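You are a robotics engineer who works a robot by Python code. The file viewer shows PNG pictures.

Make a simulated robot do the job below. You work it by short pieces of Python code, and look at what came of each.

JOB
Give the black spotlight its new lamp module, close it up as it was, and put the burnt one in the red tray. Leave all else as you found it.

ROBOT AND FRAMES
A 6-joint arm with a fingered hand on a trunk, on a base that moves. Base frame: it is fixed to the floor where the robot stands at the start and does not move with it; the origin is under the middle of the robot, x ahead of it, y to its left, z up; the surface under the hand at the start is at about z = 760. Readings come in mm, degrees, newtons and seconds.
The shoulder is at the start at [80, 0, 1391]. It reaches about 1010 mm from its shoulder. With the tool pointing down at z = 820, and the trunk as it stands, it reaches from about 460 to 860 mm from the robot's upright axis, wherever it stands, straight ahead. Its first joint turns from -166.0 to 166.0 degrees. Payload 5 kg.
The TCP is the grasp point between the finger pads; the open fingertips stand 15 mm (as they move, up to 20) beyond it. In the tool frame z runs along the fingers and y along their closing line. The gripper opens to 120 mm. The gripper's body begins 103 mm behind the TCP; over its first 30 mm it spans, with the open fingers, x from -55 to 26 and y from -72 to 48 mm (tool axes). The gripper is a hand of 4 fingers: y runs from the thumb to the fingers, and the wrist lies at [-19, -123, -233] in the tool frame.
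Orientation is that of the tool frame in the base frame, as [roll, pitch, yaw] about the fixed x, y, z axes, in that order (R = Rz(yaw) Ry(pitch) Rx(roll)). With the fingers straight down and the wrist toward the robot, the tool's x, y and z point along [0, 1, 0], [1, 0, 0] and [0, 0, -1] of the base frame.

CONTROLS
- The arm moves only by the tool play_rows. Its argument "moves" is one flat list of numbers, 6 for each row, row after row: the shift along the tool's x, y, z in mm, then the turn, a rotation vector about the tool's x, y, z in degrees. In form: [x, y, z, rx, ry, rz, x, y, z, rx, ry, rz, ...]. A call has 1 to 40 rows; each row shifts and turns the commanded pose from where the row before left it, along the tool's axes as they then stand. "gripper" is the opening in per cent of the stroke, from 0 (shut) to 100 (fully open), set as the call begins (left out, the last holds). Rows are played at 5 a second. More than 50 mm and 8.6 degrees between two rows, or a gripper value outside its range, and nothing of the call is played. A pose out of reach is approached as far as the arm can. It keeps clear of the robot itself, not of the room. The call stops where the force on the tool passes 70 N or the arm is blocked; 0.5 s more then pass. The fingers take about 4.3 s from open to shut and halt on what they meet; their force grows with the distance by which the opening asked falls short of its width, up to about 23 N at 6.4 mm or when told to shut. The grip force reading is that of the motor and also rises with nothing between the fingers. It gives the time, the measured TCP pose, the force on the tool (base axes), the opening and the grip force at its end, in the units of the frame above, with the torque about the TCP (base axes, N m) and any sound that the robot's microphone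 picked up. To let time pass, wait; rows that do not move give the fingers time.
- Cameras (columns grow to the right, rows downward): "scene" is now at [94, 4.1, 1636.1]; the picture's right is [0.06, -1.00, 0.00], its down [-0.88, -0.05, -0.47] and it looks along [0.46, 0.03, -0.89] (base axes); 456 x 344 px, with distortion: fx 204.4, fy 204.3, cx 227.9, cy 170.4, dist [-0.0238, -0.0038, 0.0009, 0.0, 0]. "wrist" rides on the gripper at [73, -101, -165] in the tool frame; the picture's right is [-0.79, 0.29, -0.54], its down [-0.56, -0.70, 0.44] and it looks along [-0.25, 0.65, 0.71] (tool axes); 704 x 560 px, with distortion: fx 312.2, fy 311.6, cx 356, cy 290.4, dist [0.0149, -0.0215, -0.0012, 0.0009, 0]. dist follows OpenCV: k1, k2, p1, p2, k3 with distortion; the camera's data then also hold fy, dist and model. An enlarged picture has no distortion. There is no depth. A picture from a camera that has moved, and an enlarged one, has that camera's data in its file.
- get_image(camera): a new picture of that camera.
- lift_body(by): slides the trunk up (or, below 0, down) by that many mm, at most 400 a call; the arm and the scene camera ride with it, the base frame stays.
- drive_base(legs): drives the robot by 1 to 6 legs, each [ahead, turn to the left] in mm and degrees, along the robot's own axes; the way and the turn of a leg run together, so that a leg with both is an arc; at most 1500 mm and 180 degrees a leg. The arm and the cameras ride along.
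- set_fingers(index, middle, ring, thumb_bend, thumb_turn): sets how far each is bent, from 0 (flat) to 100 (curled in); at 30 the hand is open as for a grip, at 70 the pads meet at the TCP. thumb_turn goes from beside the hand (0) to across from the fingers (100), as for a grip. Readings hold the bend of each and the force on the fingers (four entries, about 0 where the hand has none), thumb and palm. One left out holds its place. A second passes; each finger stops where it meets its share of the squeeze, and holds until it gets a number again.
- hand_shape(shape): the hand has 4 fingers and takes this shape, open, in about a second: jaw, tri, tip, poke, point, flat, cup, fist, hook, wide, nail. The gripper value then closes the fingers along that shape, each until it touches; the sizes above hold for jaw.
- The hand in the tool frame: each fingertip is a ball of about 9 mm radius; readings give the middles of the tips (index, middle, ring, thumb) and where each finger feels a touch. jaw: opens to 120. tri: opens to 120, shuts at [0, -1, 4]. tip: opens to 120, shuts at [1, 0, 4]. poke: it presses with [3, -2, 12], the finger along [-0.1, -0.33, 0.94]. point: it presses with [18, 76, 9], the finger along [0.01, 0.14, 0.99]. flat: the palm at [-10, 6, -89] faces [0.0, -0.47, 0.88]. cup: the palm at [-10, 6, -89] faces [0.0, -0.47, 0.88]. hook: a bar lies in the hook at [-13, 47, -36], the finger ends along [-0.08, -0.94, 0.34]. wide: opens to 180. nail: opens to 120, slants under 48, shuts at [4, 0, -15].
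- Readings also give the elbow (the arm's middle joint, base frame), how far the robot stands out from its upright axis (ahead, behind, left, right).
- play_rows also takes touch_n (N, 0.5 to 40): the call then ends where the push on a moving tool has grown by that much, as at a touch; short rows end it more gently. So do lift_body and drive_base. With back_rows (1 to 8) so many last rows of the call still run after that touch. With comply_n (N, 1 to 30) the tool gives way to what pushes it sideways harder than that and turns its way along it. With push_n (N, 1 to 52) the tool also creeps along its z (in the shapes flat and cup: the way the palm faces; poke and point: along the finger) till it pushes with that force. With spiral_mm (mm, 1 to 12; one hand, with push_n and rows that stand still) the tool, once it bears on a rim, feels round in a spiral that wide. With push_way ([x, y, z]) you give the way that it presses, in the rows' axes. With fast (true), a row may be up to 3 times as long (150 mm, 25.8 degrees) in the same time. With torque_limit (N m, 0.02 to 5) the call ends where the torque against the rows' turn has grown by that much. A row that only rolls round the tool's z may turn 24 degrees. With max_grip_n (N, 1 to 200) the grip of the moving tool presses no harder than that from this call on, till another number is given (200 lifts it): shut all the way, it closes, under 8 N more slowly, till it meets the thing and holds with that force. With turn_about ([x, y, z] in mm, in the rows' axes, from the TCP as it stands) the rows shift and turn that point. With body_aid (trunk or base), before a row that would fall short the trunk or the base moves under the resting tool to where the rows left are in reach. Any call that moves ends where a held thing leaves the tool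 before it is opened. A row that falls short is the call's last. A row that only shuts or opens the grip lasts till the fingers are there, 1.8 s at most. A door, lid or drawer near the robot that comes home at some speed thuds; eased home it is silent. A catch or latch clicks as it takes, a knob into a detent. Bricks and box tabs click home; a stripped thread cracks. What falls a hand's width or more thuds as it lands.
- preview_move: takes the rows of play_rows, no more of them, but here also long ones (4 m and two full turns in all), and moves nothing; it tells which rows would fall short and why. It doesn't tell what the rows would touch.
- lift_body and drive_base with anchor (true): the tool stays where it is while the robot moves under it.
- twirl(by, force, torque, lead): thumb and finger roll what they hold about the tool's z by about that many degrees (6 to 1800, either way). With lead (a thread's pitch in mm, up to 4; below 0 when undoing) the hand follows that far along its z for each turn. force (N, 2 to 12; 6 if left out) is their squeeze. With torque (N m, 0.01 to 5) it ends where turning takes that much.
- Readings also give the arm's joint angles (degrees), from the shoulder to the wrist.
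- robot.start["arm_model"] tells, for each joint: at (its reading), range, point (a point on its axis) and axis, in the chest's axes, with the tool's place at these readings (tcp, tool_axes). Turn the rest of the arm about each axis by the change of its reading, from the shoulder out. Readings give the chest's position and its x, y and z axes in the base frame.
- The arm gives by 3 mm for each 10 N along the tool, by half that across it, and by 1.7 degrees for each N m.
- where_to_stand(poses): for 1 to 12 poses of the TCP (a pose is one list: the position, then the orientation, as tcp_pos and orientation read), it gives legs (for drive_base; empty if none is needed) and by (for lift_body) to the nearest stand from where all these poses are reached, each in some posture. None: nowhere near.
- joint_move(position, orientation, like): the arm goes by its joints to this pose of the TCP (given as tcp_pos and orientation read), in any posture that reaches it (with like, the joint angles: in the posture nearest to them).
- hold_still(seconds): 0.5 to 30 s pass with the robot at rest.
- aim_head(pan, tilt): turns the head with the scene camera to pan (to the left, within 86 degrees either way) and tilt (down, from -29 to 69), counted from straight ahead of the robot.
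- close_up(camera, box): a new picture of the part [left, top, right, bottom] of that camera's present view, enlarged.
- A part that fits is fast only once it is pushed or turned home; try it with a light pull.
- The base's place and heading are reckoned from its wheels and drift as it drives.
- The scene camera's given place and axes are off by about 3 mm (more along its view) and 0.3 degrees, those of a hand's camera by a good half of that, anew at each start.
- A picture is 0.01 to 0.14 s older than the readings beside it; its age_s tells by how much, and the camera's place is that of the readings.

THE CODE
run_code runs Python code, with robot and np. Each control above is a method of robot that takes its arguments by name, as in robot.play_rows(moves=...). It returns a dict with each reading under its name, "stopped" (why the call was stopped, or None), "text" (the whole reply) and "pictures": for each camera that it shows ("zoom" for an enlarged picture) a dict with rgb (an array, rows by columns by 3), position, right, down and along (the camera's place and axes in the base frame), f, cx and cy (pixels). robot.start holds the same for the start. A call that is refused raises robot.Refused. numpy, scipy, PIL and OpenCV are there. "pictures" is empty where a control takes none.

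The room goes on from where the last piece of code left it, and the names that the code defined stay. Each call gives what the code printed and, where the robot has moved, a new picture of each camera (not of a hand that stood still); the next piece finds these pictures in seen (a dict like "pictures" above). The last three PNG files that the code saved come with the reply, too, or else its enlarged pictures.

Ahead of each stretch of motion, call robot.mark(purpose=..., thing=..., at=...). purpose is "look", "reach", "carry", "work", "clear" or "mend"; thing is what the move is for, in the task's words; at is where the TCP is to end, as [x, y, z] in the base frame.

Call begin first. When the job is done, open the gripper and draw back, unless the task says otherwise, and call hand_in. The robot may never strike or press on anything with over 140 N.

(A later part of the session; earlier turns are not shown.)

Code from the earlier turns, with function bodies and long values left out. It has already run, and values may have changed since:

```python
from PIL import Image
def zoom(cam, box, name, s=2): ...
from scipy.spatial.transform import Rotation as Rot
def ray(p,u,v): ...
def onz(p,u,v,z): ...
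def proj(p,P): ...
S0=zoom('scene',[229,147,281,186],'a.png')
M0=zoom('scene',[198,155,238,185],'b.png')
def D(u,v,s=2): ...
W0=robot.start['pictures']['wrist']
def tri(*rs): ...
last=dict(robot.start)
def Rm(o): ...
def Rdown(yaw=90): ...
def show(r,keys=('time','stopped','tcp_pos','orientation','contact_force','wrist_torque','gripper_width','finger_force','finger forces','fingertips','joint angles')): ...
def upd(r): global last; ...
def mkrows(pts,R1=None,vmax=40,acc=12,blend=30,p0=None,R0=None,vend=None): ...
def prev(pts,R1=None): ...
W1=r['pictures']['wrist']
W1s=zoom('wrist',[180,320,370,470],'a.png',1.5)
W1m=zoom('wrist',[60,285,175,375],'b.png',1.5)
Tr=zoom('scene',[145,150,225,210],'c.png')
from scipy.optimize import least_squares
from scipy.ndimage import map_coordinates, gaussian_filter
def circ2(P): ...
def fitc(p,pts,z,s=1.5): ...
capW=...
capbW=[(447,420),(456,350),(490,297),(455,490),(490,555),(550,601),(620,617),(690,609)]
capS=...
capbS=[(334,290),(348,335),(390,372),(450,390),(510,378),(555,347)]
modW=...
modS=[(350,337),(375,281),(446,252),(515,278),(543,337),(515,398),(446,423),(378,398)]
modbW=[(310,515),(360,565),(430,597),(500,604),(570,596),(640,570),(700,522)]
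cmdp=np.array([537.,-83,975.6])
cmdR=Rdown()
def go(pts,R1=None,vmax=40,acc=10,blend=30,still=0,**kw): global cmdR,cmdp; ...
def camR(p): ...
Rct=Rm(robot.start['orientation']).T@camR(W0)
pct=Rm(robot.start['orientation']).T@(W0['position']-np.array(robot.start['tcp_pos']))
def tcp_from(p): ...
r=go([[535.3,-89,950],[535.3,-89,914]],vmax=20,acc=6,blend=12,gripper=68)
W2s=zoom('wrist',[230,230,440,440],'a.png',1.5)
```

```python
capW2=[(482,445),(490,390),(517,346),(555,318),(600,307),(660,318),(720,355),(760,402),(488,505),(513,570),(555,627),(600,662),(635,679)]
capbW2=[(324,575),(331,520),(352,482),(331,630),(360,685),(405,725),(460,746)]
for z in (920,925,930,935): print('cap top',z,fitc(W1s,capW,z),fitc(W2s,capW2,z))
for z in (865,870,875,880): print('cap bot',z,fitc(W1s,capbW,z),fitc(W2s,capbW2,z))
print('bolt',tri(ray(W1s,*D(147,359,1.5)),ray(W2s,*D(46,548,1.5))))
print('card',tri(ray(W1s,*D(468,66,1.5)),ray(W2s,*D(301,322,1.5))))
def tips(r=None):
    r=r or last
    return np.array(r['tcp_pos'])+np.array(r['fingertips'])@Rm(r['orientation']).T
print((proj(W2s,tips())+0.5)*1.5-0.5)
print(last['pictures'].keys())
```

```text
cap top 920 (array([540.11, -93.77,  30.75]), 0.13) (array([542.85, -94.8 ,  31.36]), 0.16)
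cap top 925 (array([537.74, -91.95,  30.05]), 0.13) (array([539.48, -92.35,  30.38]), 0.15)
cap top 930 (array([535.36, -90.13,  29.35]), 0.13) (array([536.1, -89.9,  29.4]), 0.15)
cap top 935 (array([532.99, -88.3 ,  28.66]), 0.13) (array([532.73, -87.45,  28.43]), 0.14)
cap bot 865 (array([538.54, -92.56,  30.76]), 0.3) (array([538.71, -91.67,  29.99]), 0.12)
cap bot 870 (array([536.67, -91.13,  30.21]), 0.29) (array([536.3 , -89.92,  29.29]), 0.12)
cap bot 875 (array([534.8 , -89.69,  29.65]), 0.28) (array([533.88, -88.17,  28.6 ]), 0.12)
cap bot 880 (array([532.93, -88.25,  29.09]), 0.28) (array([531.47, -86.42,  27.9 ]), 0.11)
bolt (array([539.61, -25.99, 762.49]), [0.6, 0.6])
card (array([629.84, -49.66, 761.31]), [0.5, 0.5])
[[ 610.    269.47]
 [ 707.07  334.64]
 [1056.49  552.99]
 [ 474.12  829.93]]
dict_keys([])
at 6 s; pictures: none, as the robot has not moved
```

```python
def grip(g,n=1,**kw):
    r=upd(robot.play_rows(moves=[0]*6*n,gripper=g,**kw)); print(r['text'].split('joint angles')[0]); 
    for k in r:
        if 'sound' in k or 'hear' in k or 'mean' in k: print(k,r[k])
    return r
r=grip(0,3,max_grip_n=14)
W3s=zoom('wrist',[230,230,440,440],'a.png',1.5); print(tcp_from(W3s)); print(tips())
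print(r['text'])
```

```text
time: 8.4
tcp_pos: [536.5, -90.2, 913.3]
orientation: [-179.9, -0.1, 90.0]
contact_force: [0.9, -0.1, -0.1]
mean force: [0.43, -0.06, -0.09]
wrist_torque: [0.0, -0.02, 0.02]
gripper_width: 47.2
finger_force: 13.9
shape: tri
bend: [56.0, 57.0, 100.0, 54.0, 100.0]
finger forces: [7.4, 6.4, 0.0, 0.0, 13.6, 0.0]
fingertips: [[11.6, 30.3, 5.0], [-11.8, 29.6, 4.6], [-33.8, -6.7, -75.3], [0.1, -38.3, 3.5]]
touch: [[10.0, 24.2, 5.3], [-9.7, 22.7, 4.4], -, [0.9, -31.9, 2.4]]

mean force [0.43, -0.06, -0.09]
(array([536.8 , -88.78, 915.27]), array([-179.94,   -0.25,   90.  ]))
[[ 566.79  -78.59  908.27]
 [ 566.09 -101.99  908.63]
 [ 529.93 -124.13  988.55]
 [ 498.19  -90.09  909.87]]
time: 8.4
tcp_pos: [536.5, -90.2, 913.3]
orientation: [-179.9, -0.1, 90.0]
contact_force: [0.9, -0.1, -0.1]
mean force: [0.43, -0.06, -0.09]
wrist_torque: [0.0, -0.02, 0.02]
gripper_width: 47.2
finger_force: 13.9
shape: tri
bend: [56.0, 57.0, 100.0, 54.0, 100.0]
finger forces: [7.4, 6.4, 0.0, 0.0, 13.6, 0.0]
fingertips: [[11.6, 30.3, 5.0], [-11.8, 29.6, 4.6], [-33.8, -6.7, -75.3], [0.1, -38.3, 3.5]]
touch: [[10.0, 24.2, 5.3], [-9.7, 22.7, 4.4], -, [0.9, -31.9, 2.4]]
joint angles: [18.1, 1.5, 0.0, 123.3, 10.8, -89.2, -14.8]
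elbow: [128.5, -15.7, 984.0]
joints allow a turn about the tool's z of: [80.0, -60.0]
trunk travel left (down, up): [-670.0, 170.0]
robot x, y, heading: [0.4, -0.1, -0.1]
stands out: [611.0, 296.0, 338.0, 338.0]
chest position: [0.3, -0.1, 1391.5]
chest axes: [[1.0, 0.0, -0.0002], [0.0, 1.0, 0.0], [0.0002, 0.0, 1.0]]
head pan, tilt: [3.6, 62.2]
at 8 s; pictures: scene, wrist, a.png
```

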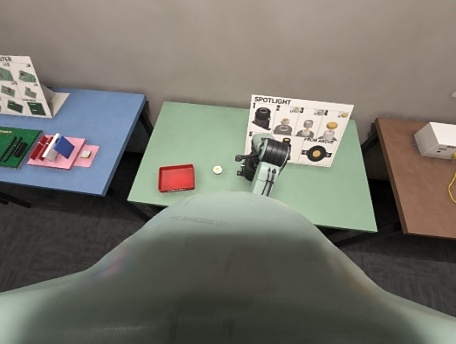

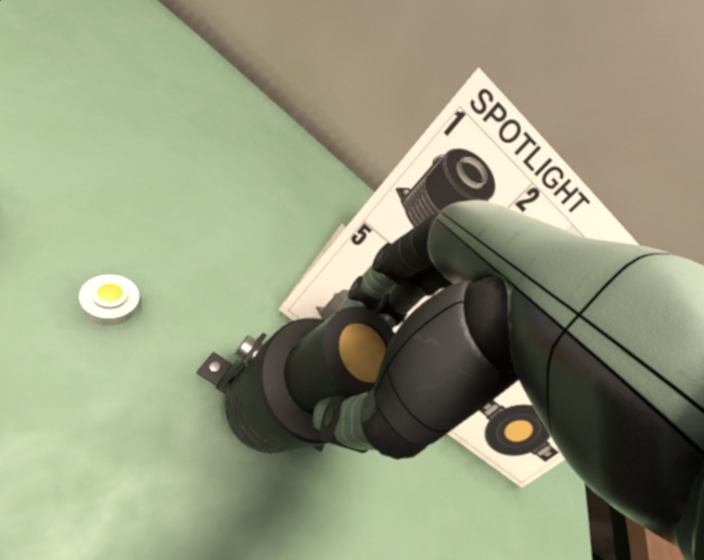

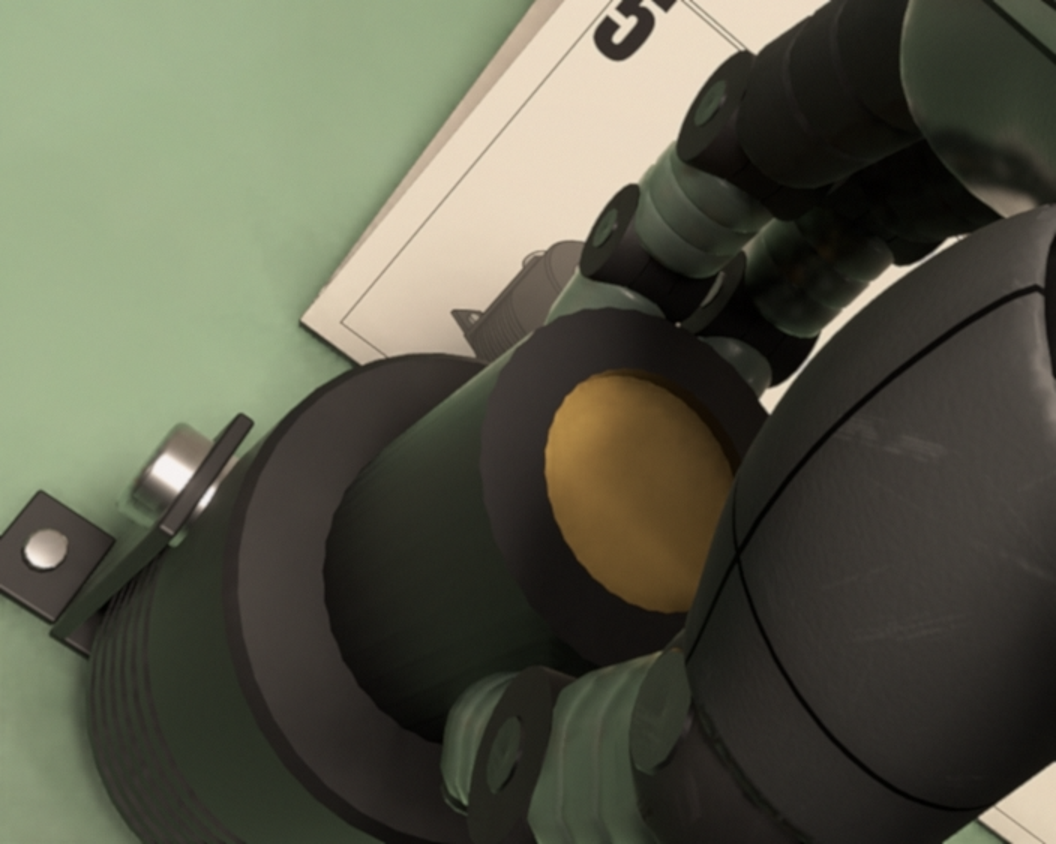

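```python
capgrasp=dict(last); capcmd=cmdp.copy()
robot.mark(purpose='work',thing='black sleeve of the spotlight',at=[535.3,-89,994])
r=go([[535.3,-89,926]],vmax=4,acc=2,touch_n=14)
print(r['text'].split('joint angles')[0])
W4s=zoom('wrist',[230,230,440,440],'a.png',1.5); print(tcp_from(W4s))
```

```text
{'time': 9.7, 'stopped': "stopped in row 4: the force on the tool changed by as much as was asked; the commanded pose now lies on the row's line, as far along as the tool got", 'tcp_pos': [537.7, -90.0, 918.4], 'orientation': [179.7, 0.0, 90.1], 'contact_force': [0.0, 0.1, 2.6], 'wrist_torque': [0.02, 0.02, 0.07], 'gripper_width': 46.3, 'finger_force': 13.4, 'finger forces': [7.7, 6.7, 0.0, 0.0, 14.4, 0.1], 'fingertips': [[11.6, 30.3, 5.0], [-12.0, 27.9, 3.9], [-34.3, -4.7, -77.9], [0.1, -38.3, 3.5]], 'joint angles': [18.2, 1.7, 0.0, 123.6, 10.9, -89.6, -14.9]}
STOPPED - resync cmd
touch [[9.3, 23.1, 4.8], [-9.8, 21.7, 3.4], None, [1.1, -30.8, 2.9]]
time: 9.7
tcp_pos: [537.7, -90.0, 918.4]
orientation: [179.7, 0.0, 90.1]
contact_force: [0.0, 0.1, 2.6]
wrist_torque: [0.02, 0.02, 0.07]
gripper_width: 46.3
finger_force: 13.4
shape: tri
bend: [56.0, 57.0, 100.0, 55.0, 100.0]
finger forces: [7.7, 6.7, 0.0, 0.0, 14.4, 0.1]
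fingertips: [[11.6, 30.3, 5.0], [-12.0, 27.9, 3.9], [-34.3, -4.7, -77.9], [0.1, -38.3, 3.5]]
touch: [[9.3, 23.1, 4.8], [-9.8, 21.7, 3.4], -, [1.1, -30.8, 2.9]]

(array([537.09, -90.15, 917.66]), array([179.81,  -0.15,  90.06]))
at 10 s; pictures: scene, wrist, a.png
```

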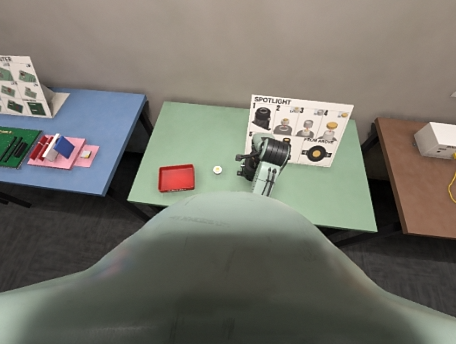

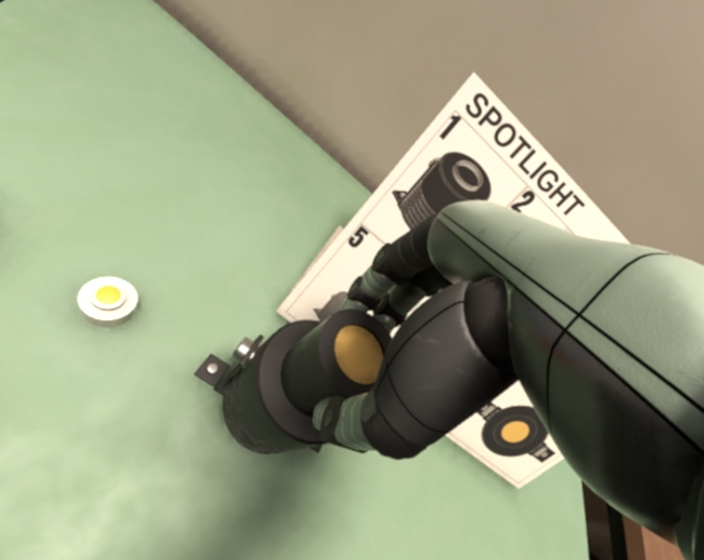

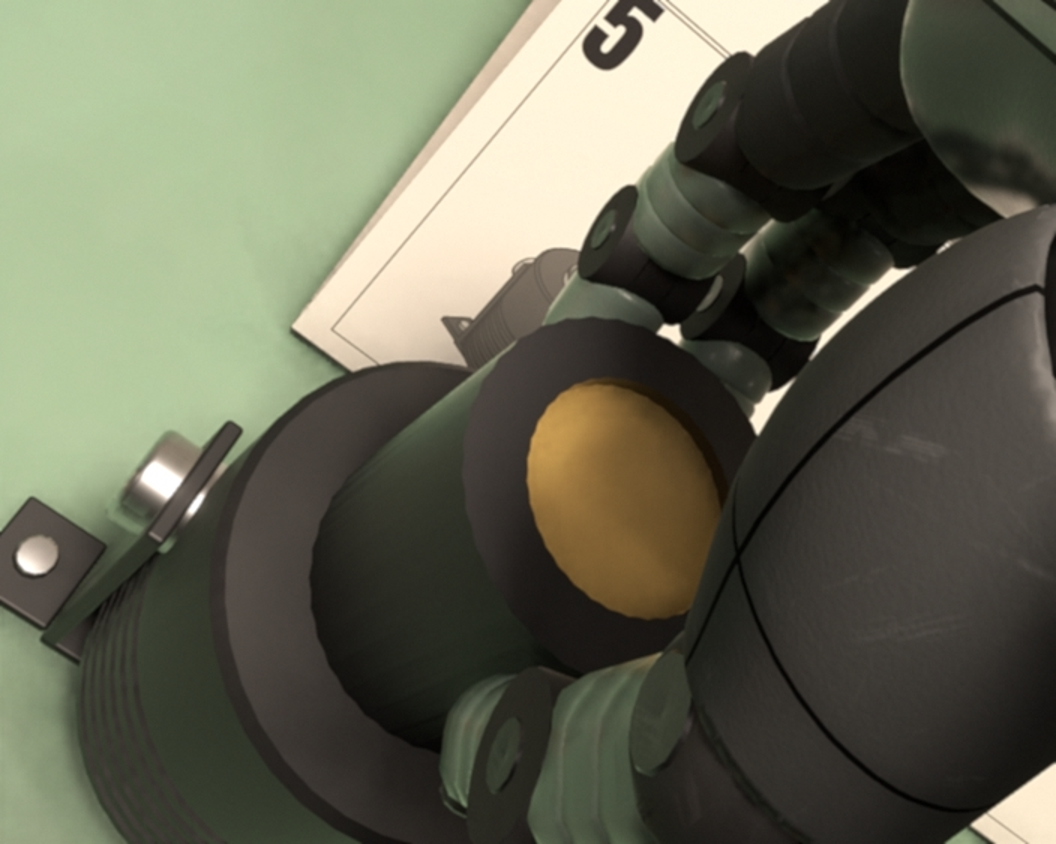

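```python
def sync():
    # commanded pose from previews (nothing moves)
    global cmdp
    est=[]
    for d in (0,0.25,0.5,0.75):
        rr=robot.preview_move(moves=[d,d,d,0,0,0])
        T=np.array(rr['fingertips at the last pose, as now bent (base frame)'])
        est.append((T-np.array(last['fingertips'])@cmdR.T)[[0,1,3]].mean(0)-cmdR@np.array([d,d,d]))
    cmdp=np.mean(est,0); print('cmd',cmdp); return cmdp
sync()
z=zoom('wrist',[400,70,570,210],'a.png',1.3)
z=zoom('wrist',[465,380,575,470],'b.png',1.3)
Image.fromarray(W1['rgb'][240:360,260:410]).resize((900,720),Image.BICUBIC).save('c.png')
```

```text
cmd [535.41 -89.11 915.92]
at 10 s; pictures: scene, wrist, a.png, b.png, c.png
```

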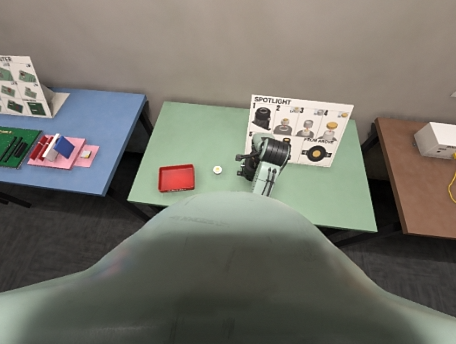

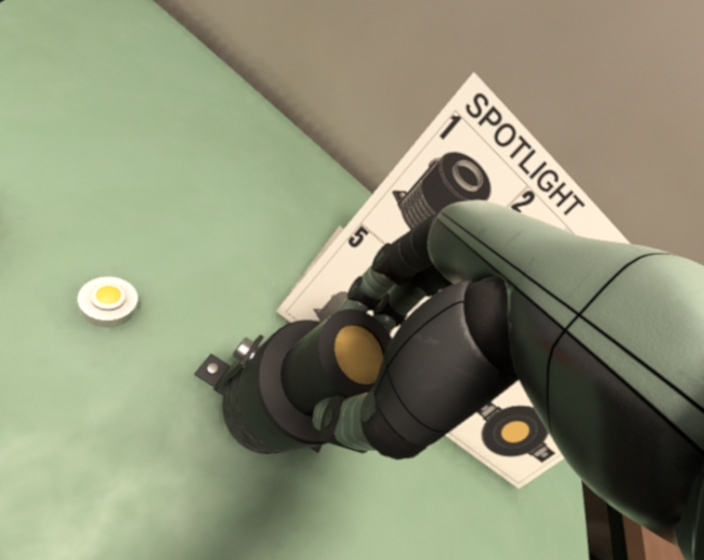

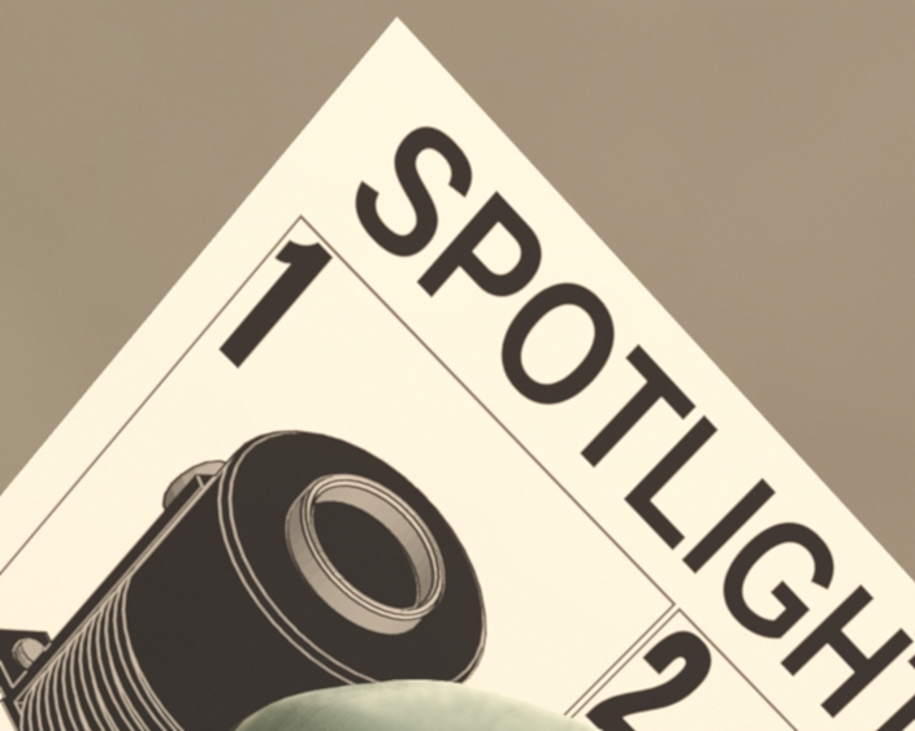

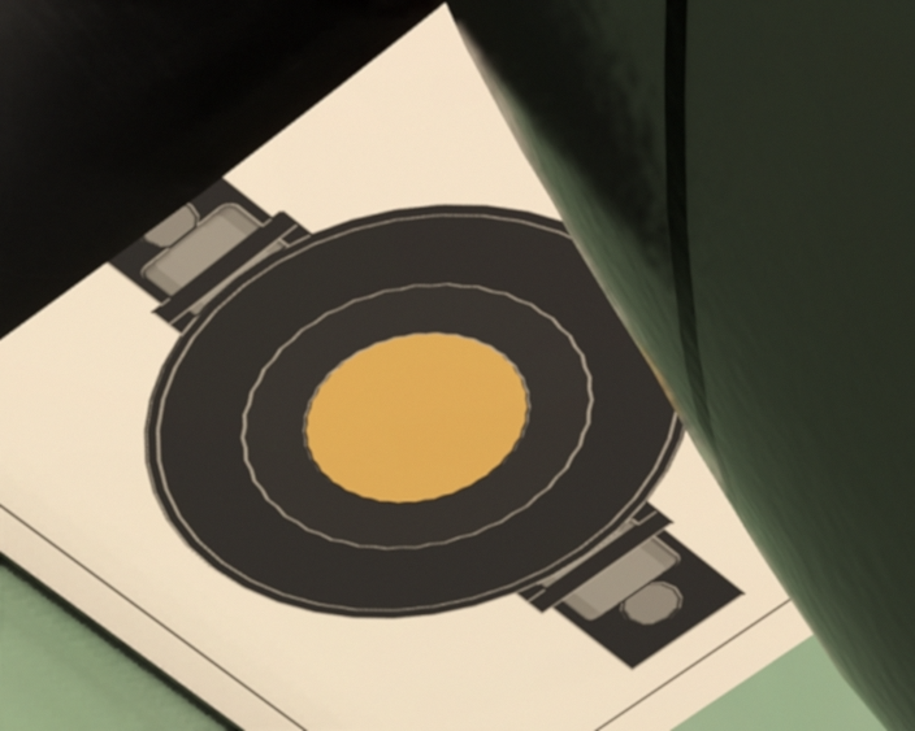

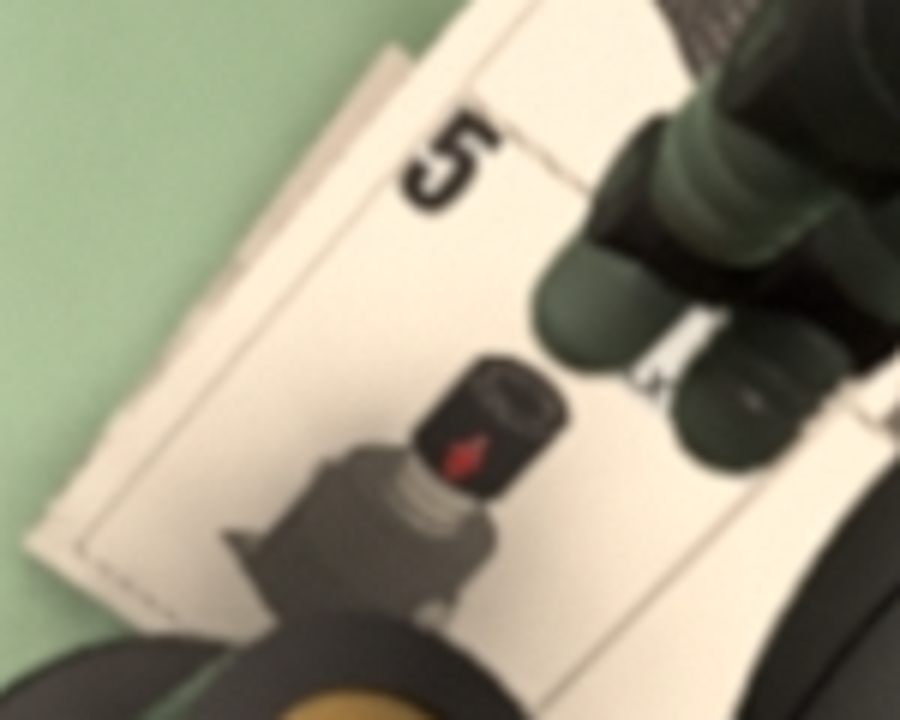

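```python
rows=[0]*6*2+mkrows([[535.3,-89,932]],None,3,2,p0=cmdp,R0=cmdR)
r=upd(robot.play_rows(moves=rows,gripper=0,max_grip_n=200,touch_n=30))
print(r['text'])
W5s=zoom('wrist',[230,230,440,440],'a.png',1.5); print(tcp_from(W5s))
if r['stopped']: sync()
else: cmdp=np.array([535.3,-89,932.])
```

```text
time: 11.9
tcp_pos: [534.2, -90.9, 920.4]
orientation: [-179.5, 0.0, 90.0]
contact_force: [4.3, -3.0, -24.0]
wrist_torque: [-0.05, -0.14, 0.02]
gripper_width: 42.4
finger_force: 23.3
shape: tri
bend: [55.0, 56.0, 100.0, 55.0, 100.0]
finger forces: [13.0, 12.3, 0.1, 0.0, 19.5, 0.1]
fingertips: [[11.9, 30.5, 5.0], [-10.9, 29.7, 4.9], [-34.3, -4.7, -77.9], [-1.1, -37.4, 3.4]]
touch: [[10.5, 25.0, 4.8], [-9.7, 24.3, 4.6], -, [0.2, -29.5, 3.5]]
joint angles: [18.2, 1.9, 0.0, 124.4, 10.8, -91.0, -14.6]
elbow: [127.9, -19.3, 983.8]
joints allow a turn about the tool's z of: [80.0, -60.0]
trunk travel left (down, up): [-670.0, 170.0]
robot x, y, heading: [0.4, -0.1, -0.1]
stands out: [609.0, 296.0, 338.0, 338.0]
chest position: [4.4, -1.2, 1391.0]
chest axes: [[1.0, 0.0, -0.0025], [0.0, 1.0, 0.0007], [0.0025, -0.0007, 1.0]]
head pan, tilt: [3.6, 62.2]
(array([535.27, -90.67, 921.5 ]), array([-179.45,   -0.18,   89.99]))
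at 12 s; pictures: scene, wrist, a.png
```

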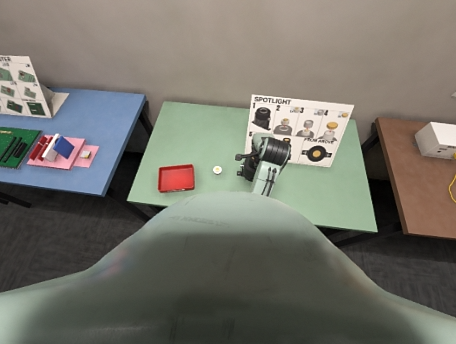

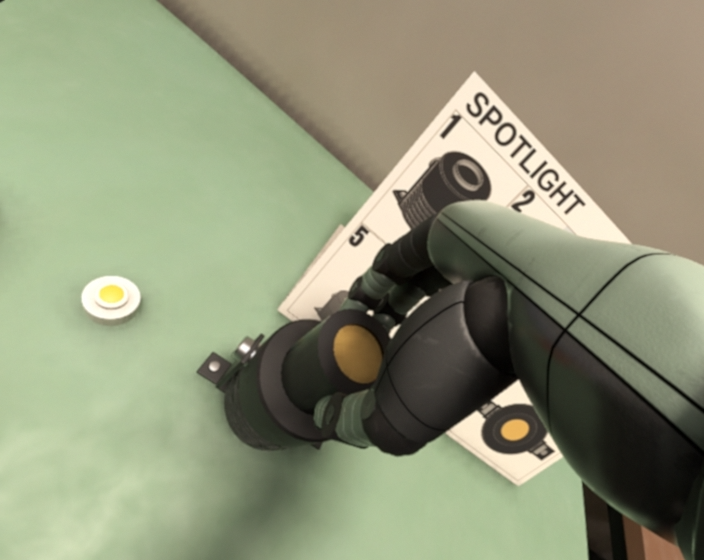

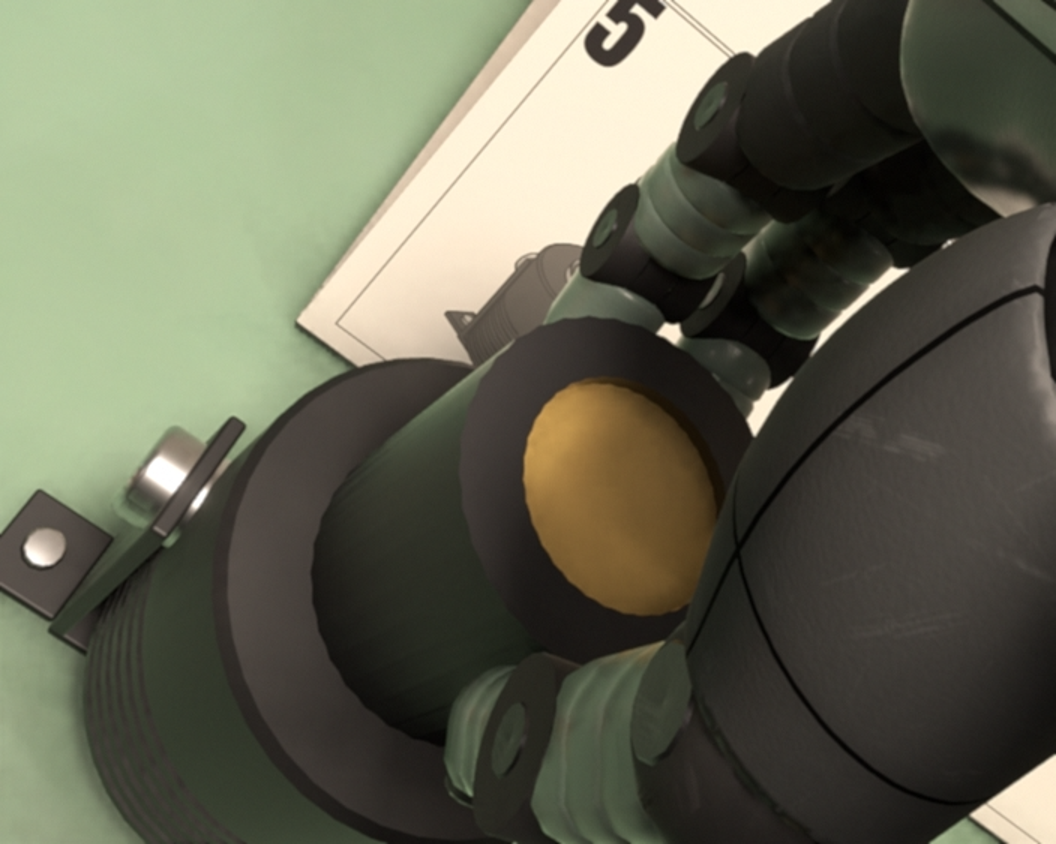

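```python
robot.mark(purpose='work',thing='black sleeve of the spotlight',at=[535.3,-89,919])
r=go([[535.3,-89,919]],vmax=5,acc=3)
rows=[0,0,0,0,0,-2]+[0,0,0,0,0,-4]*5
r=upd(robot.play_rows(moves=rows,torque_limit=0.5,turn_about=[0.5,-3,0]))
print(r['text'])
W6s=zoom('wrist',[230,230,440,440],'a.png',1.5); print(tcp_from(W6s))
```

```text
{'time': 12.9, 'stopped': None, 'tcp_pos': [534.6, -91.8, 917.9], 'orientation': [180.0, 0.0, 90.0], 'contact_force': [2.9, -2.6, 0.8], 'wrist_torque': [0.0, 0.01, 0.04], 'gripper_width': 42.7, 'finger_force': 23.4, 'finger forces': [13.2, 12.9, 0.1, 0.0, 22.3, 0.1], 'fingertips': [[11.9, 30.5, 5.0], [-10.9, 29.7, 4.9], [-34.3, -4.7, -77.9], [-1.1, -37.4, 3.4]], 'joint angles': [18.2, 1.7, 0.0, 123.9, 10.8, -90.0, -14.8]}
touch [[9.8, 24.6, 4.9], [-9.3, 23.1, 4.3], None, [1.6, -30.1, 3.9]]
time: 15.4
tcp_pos: [536.3, -88.7, 919.5]
orientation: [179.7, 0.0, 111.9]
contact_force: [4.1, -2.2, 1.0]
wrist_torque: [-0.05, 0.02, -0.11]
gripper_width: 43.4
finger_force: 23.0
shape: tri
bend: [55.0, 56.0, 100.0, 56.0, 100.0]
finger forces: [11.5, 14.6, 0.0, 0.1, 22.4, 0.0]
fingertips: [[11.9, 30.5, 5.0], [-10.9, 29.7, 4.9], [-34.3, -4.7, -77.9], [-1.7, -36.4, 4.1]]
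touch: [[9.5, 25.3, 5.4], [-9.9, 24.1, 5.4], -, [-0.7, -29.7, 4.1]]
joint angles: [23.6, 5.6, 0.0, 119.1, 25.7, -95.9, -36.2]
elbow: [150.7, -30.5, 988.1]
joints allow a turn about the tool's z of: [100.0, -40.0]
trunk travel left (down, up): [-670.0, 170.0]
robot x, y, heading: [0.4, -0.1, -0.1]
stands out: [613.0, 296.0, 338.0, 338.0]
chest position: [0.7, -1.0, 1391.7]
chest axes: [[1.0, 0.0001, -0.0003], [-0.0001, 1.0, 0.0007], [0.0003, -0.0007, 1.0]]
head pan, tilt: [3.5, 62.2]
(array([536.52, -88.72, 919.63]), array([179.79,  -0.19, 111.79]))
at 15 s; pictures: scene, wrist, a.png
```

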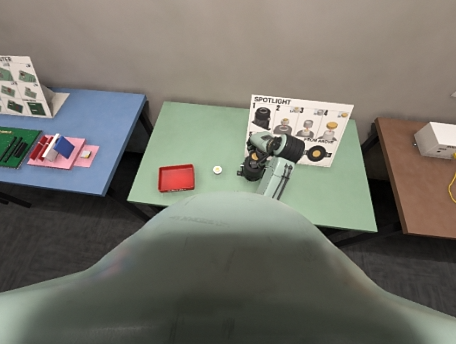

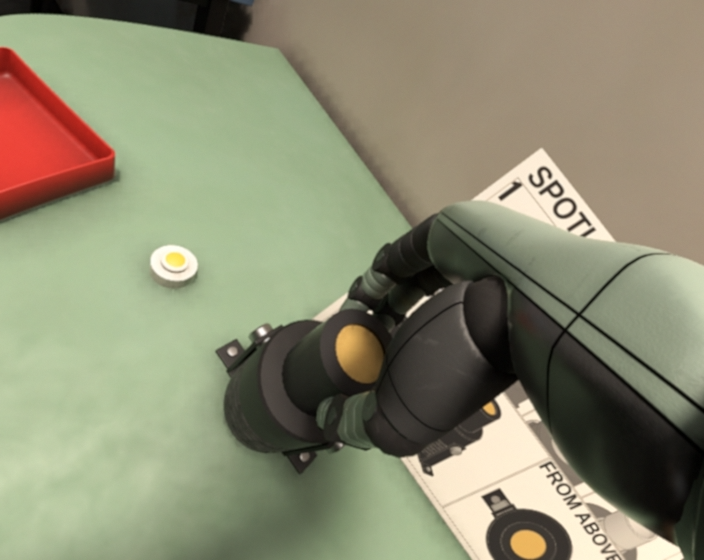

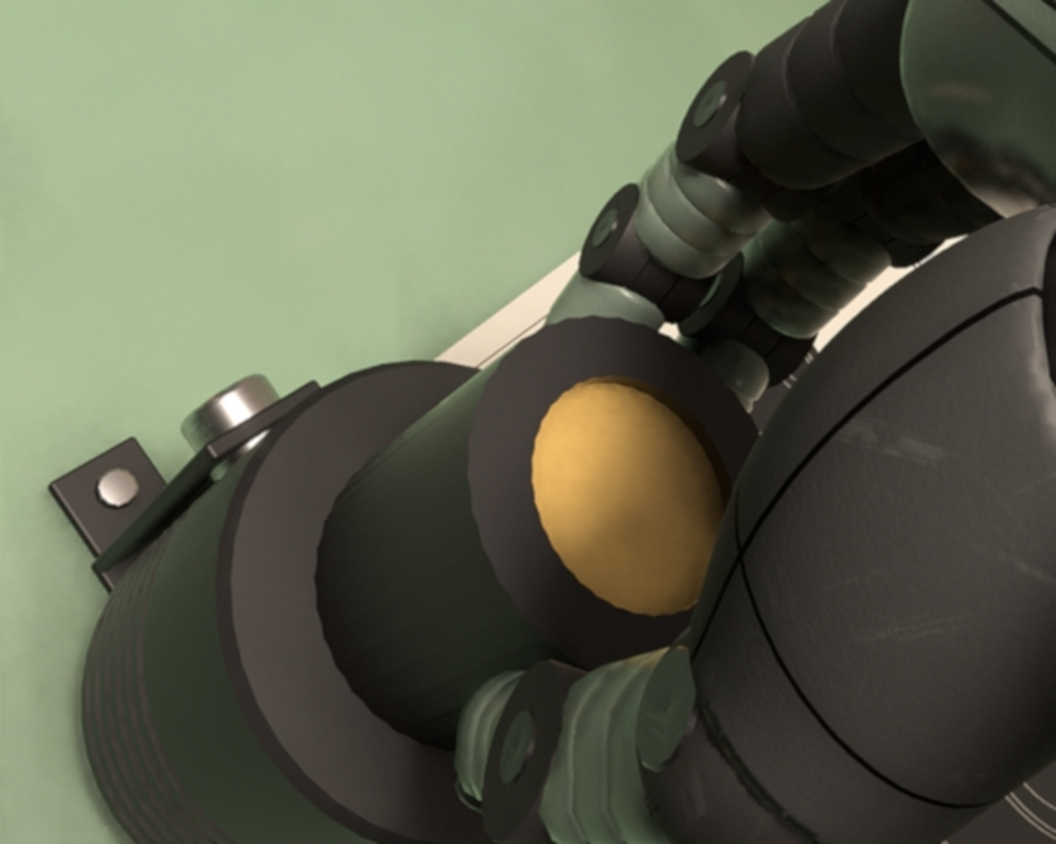

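```python
def apply_rows(rows,about=(0,0,0)):
    global cmdp,cmdR
    a=np.array(about,float)
    for q in np.array(rows,float).reshape(-1,6):
        c=cmdp+cmdR@(a+q[:3]); cmdR=cmdR@Rot.from_rotvec(np.radians(q[3:])).as_matrix(); cmdp=c-cmdR@a
apply_rows(rows,[0.5,-3,0]); print(cmdp)
rows=[0,0.5,-2,0,0,-4]+[0,0.5,-1.5,0,0,-5]+[0,0,0,0,0,-5]*4+[0,0,0,0,0,-3]
print(robot.preview_move(moves=rows)['text'])
r=upd(robot.play_rows(moves=rows,torque_limit=0.35,turn_about=[0.5,-3,0]))
print(r['text'])
if not r['stopped']: apply_rows(rows,[0.5,-3,0]); print(cmdp)
W7s=zoom('wrist',[230,230,440,440],'a.png',1.5); print(tcp_from(W7s))
```

```text
[535.27 -87.84 919.  ]
every row is in reach
fingertips at the last pose, as now bent (base frame): [[546.0, -56.0, 917.0], [563.0, -71.0, 917.0], [561.0, -111.0, 1000.0], [516.0, -118.0, 919.0]]
time: 17.1
tcp_pos: [536.5, -87.0, 919.7]
orientation: [180.0, 0.5, 143.7]
contact_force: [1.9, -4.5, -6.3]
wrist_torque: [0.03, 0.02, 0.0]
gripper_width: 42.5
finger_force: 22.8
shape: tri
bend: [56.0, 57.0, 100.0, 55.0, 100.0]
finger forces: [10.0, 11.0, 0.0, 0.0, 22.7, 0.0]
fingertips: [[12.6, 29.8, 5.1], [-10.9, 29.7, 4.4], [-34.3, -4.7, -77.9], [-1.4, -37.8, 3.9]]
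touch: [[10.3, 23.5, 4.9], [-9.4, 23.6, 5.3], -, [-0.4, -31.3, 4.3]]
joint angles: [26.2, 13.7, 0.0, 108.5, 38.7, -109.2, -62.5]
elbow: [199.8, -60.9, 1004.4]
joints allow a turn about the tool's z of: [130.0, -10.0]
trunk travel left (down, up): [-670.0, 170.0]
robot x, y, heading: [0.4, -0.1, -0.1]
stands out: [606.0, 296.0, 338.0, 338.0]
chest position: [1.7, -2.0, 1391.3]
chest axes: [[1.0, -0.0001, -0.0009], [0.0001, 1.0, 0.001], [0.0009, -0.001, 1.0]]
head pan, tilt: [3.6, 62.2]
[535.38 -85.96 922.5 ]
(array([537.59, -86.07, 919.5 ]), array([-179.95,    0.3 ,  143.51]))
at 17 s; pictures: scene, wrist, a.png
```

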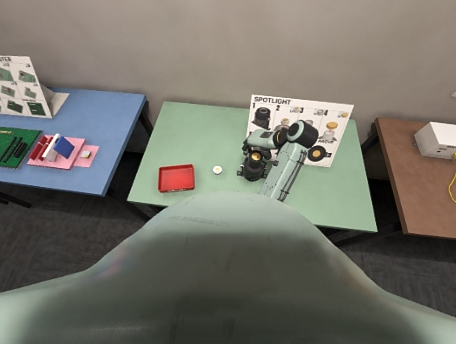

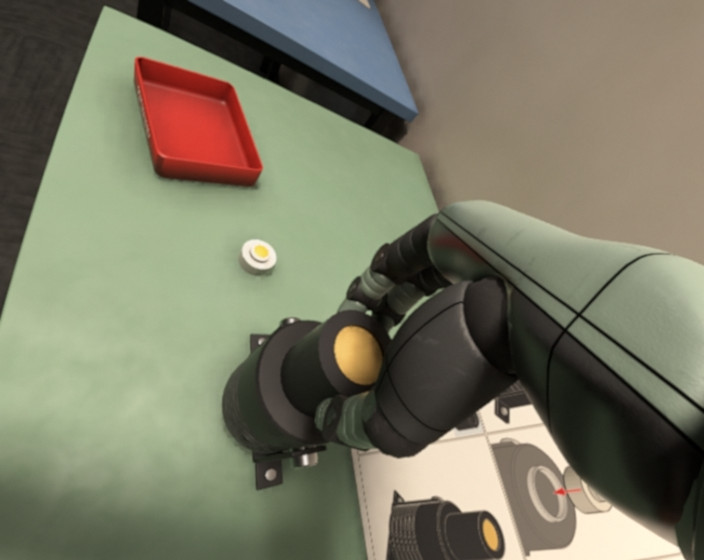

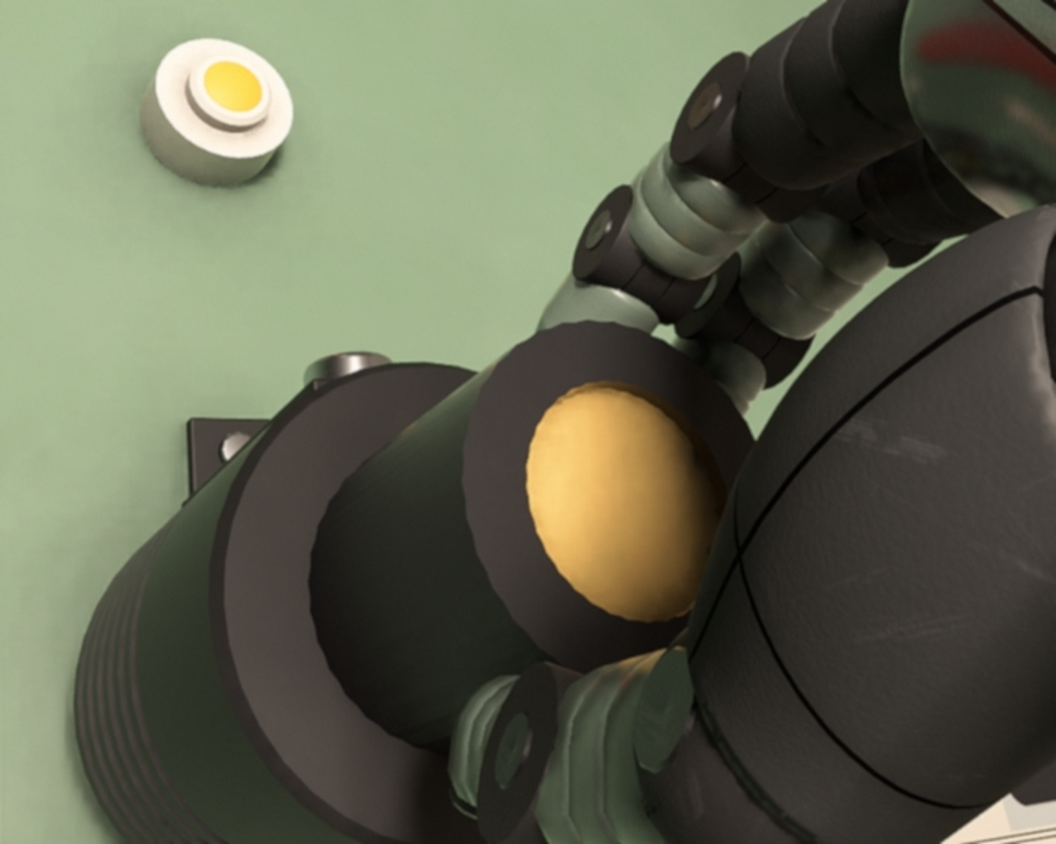

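```python
def edgefit(p,c,rad,z,angs,sign=0,win=5,fixr=None,it=3,ret=False):
    g=gaussian_filter(p['rgb'].astype(float),(0.8,0.8,0))
    c=np.array(c,float)
    for k in range(it):
        pts=[];uvs=[]
        for a in np.radians(angs):
            e=np.array([np.cos(a),np.sin(a)])
            u0=proj(p,np.r_[c+rad*e,z])[0]
            t=proj(p,np.r_[c+rad*np.array([np.cos(a+.01),np.sin(a+.01)]),z])[0]-u0
            n=np.array([t[1],-t[0]]);n/=np.linalg.norm(n)
            if n@(proj(p,np.r_[c+(rad+1)*e,z])[0]-u0)<0:n=-n
            w=win if k==0 else max(2,win/2)
            s=np.arange(-w,w+.01,0.2); U=u0+s[:,None]*n
            v=np.stack([map_coordinates(g[...,ch],[U[:,1],U[:,0]],order=3 if False else 1) for ch in range(3)],1)
            d=gaussian_filter(np.gradient(v,axis=0),(3,0))
            m=np.linalg.norm(d,axis=1) if sign==0 else sign*d.sum(1)
            i=m.argmax(); uvs.append(U[i]); pts.append(onz(p,*U[i],z)[:2])
        pts=np.array(pts)
        if fixr:
            f=least_squares(lambda x:np.linalg.norm(pts-x,axis=1)-fixr,c,loss='soft_l1',f_scale=0.1); c=f.x; rad=fixr; sd=np.std(f.fun)
        else:
            x,sd=circ2(pts); c=x[:2]; rad=x[2]
    if ret: return np.r_[c,rad],sd,np.array(uvs)
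    return np.r_[c,rad],round(float(sd),2)
for nm,p,yaw in (('W2',W2s,0),('W4',W4s,0),('W5',W5s,0),('W6',W6s,22),('W7',W7s,54)):
    top=edgefit(p,(535.3,-89.3),29.1,931.5,np.r_[-35:-22:3,20:205:3]+yaw,win=9)
    bot=edgefit(p,(535.3,-89.3),29.1,872,np.r_[75:180:3]+yaw,sign=1,win=9,fixr=29.1)
    body=edgefit(p,(535.3,-89.3),43.7,872,np.r_[50:185:3]+yaw,sign=-1,win=7)
    print(nm,'top',top,'bot',bot,'body',body,'d',top[0][:2]-body[0][:2],bot[0][:2]-body[0][:2])
```

```text
W2 top (array([534.98, -89.24,  29.3 ]), 0.34) bot (array([535.43, -89.35,  29.1 ]), 0.14) body (array([535.73, -89.84,  44.49]), 0.05) d [-0.75  0.6 ] [-0.3   0.49]
W4 top (array([533.65, -89.52,  29.2 ]), 0.3) bot (array([534.62, -89.77,  29.1 ]), 0.12) body (array([534.75, -90.03,  44.12]), 0.05) d [-1.1   0.51] [-0.13  0.26]
W5 top (array([534.48, -90.78,  29.31]), 0.37) bot (array([534.78, -90.91,  29.1 ]), 0.14) body (array([535.05, -91.34,  44.43]), 0.05) d [-0.57  0.56] [-0.27  0.43]
W6 top (array([535.48, -89.74,  29.32]), 0.38) bot (array([536.02, -89.65,  29.1 ]), 0.13) body (array([536.36, -89.91,  44.35]), 0.04) d [-0.88  0.17] [-0.34  0.26]
W7 top (array([535.89, -88.29,  29.26]), 0.32) bot (array([536.51, -87.89,  29.1 ]), 0.12) body (array([536.76, -87.94,  44.2 ]), 0.05) d [-0.87 -0.35] [-0.25  0.05]
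at 17 s; pictures: none, as the robot has not moved
```

```python
AX=np.array([533.7,-88.9]); ab=np.array([0.7,-3,0])
def yaw_now(): return Rot.from_matrix(cmdR).as_euler('xyz',degrees=True)[2]
def prof(total,vmax,acc):
    n=1
    while True:
        v=np.minimum(vmax,np.minimum(acc*np.arange(1,n+1),acc*np.arange(n,0,-1)))
        if v.sum()>=abs(total): return v/v.sum()*total
        n+=1
def play(rows,about=None,quiet=False,**kw):
    rows=[round(float(x),3) for x in rows]
    if about is not None: kw['turn_about']=[float(x) for x in about]
    r=upd(robot.play_rows(moves=rows,**kw))
    if not r['stopped']: apply_rows(rows,about if about is not None else (0,0,0))
    if not quiet:
        print({k:v for k,v in r.items() if k not in ('text','pictures','elbow','trunk travel left (down, up)','robot x, y, heading','stands out','chest position','chest axes','head pan, tilt','shape','bend')})
    return r
def to_axis(z,c=None):
    c=AX if c is None else c
    return list(cmdR.T@(np.r_[c,z]-(cmdp+cmdR@ab)))+[0,0,0]
def roll(deg,vmax=18,acc=6): return sum([[0,0,0,0,0,a] for a in prof(deg,vmax,acc)],[])
robot.mark(purpose='reach',thing='black sleeve of the spotlight',at=[534,-92,914])
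print(robot.preview_move(moves=to_axis(914)+roll(120))['text'])
r=play([0]*6,gripper=60)
r=play(to_axis(914)+roll(120),about=ab)
print(cmdp,yaw_now())
```

```text
every row is in reach
fingertips at the last pose, as now bent (base frame): [[559.0, -109.0, 909.0], [538.0, -118.0, 909.0], [503.0, -96.0, 992.0], [519.0, -53.0, 909.0]]
{'stopped': None, 'time': 20.0, 'tcp_pos': [537.0, -87.5, 919.2], 'orientation': [-180.0, 0.5, 143.7], 'contact_force': [0.0, 1.0, 0.4], 'mean force': [0.43, -0.75, 0.03], 'wrist_torque': [-0.04, 0.01, 0.03], 'gripper_width': 73.4, 'finger_force': 0.0, 'finger forces': [0.0, 0.0, 0.0, 0.0, 0.0, 0.1], 'fingertips': [[10.7, 44.7, 5.9], [-11.7, 45.0, 4.8], [-33.5, -8.0, -65.2], [0.3, -47.2, 3.5]], 'joint angles': [26.3, 13.9, 0.0, 107.9, 38.8, -109.1, -62.7], "joints allow a turn about the tool's z of": [130.0, -10.0]}
{'stopped': None, 'time': 22.5, 'tcp_pos': [533.1, -91.2, 911.9], 'orientation': [179.8, -0.3, 23.9], 'contact_force': [-0.2, -0.5, -0.1], 'wrist_torque': [0.0, -0.02, -0.04], 'gripper_width': 73.4, 'finger_force': 0.1, 'finger forces': [0.0, 0.0, 0.1, 0.1, 0.0, 0.1], 'fingertips': [[10.7, 44.7, 5.9], [-11.7, 45.0, 4.8], [-33.5, -8.0, -65.2], [0.5, -45.4, 4.1]], 'joint angles': [-2.0, 5.9, 0.0, 117.7, -35.2, -104.5, 53.2], "joints allow a turn about the tool's z of": [20.0, -130.0]}
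[534.28 -91.93 914.  ] 23.998999999999985
at 23 s; pictures: scene, wrist
```

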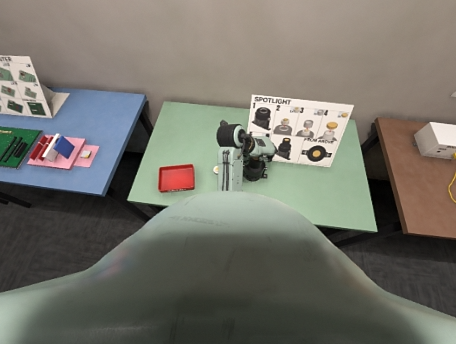

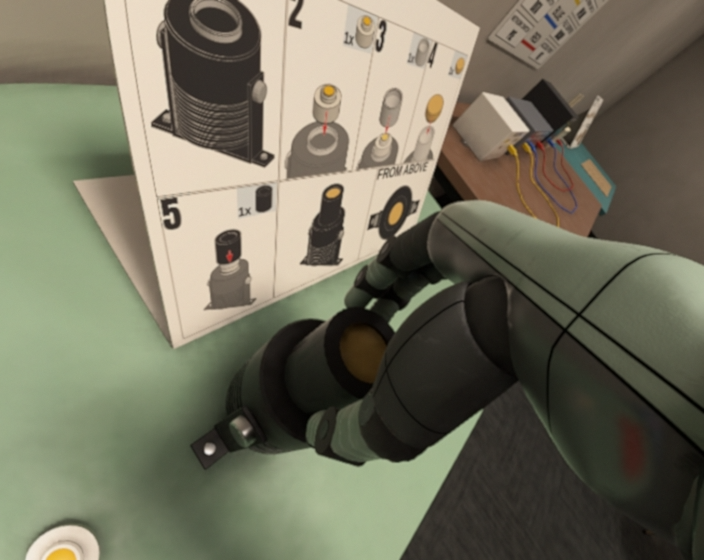

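```python
z=zoom('wrist',[160,175,320,320],'a.png',1.3)
z=zoom('wrist',[280,10,480,185],'b.png',1.4)
W8s=zoom('wrist',[230,230,440,440],'c.png',1.5)
```

```text
at 23 s; pictures: a.png, b.png, c.png
```

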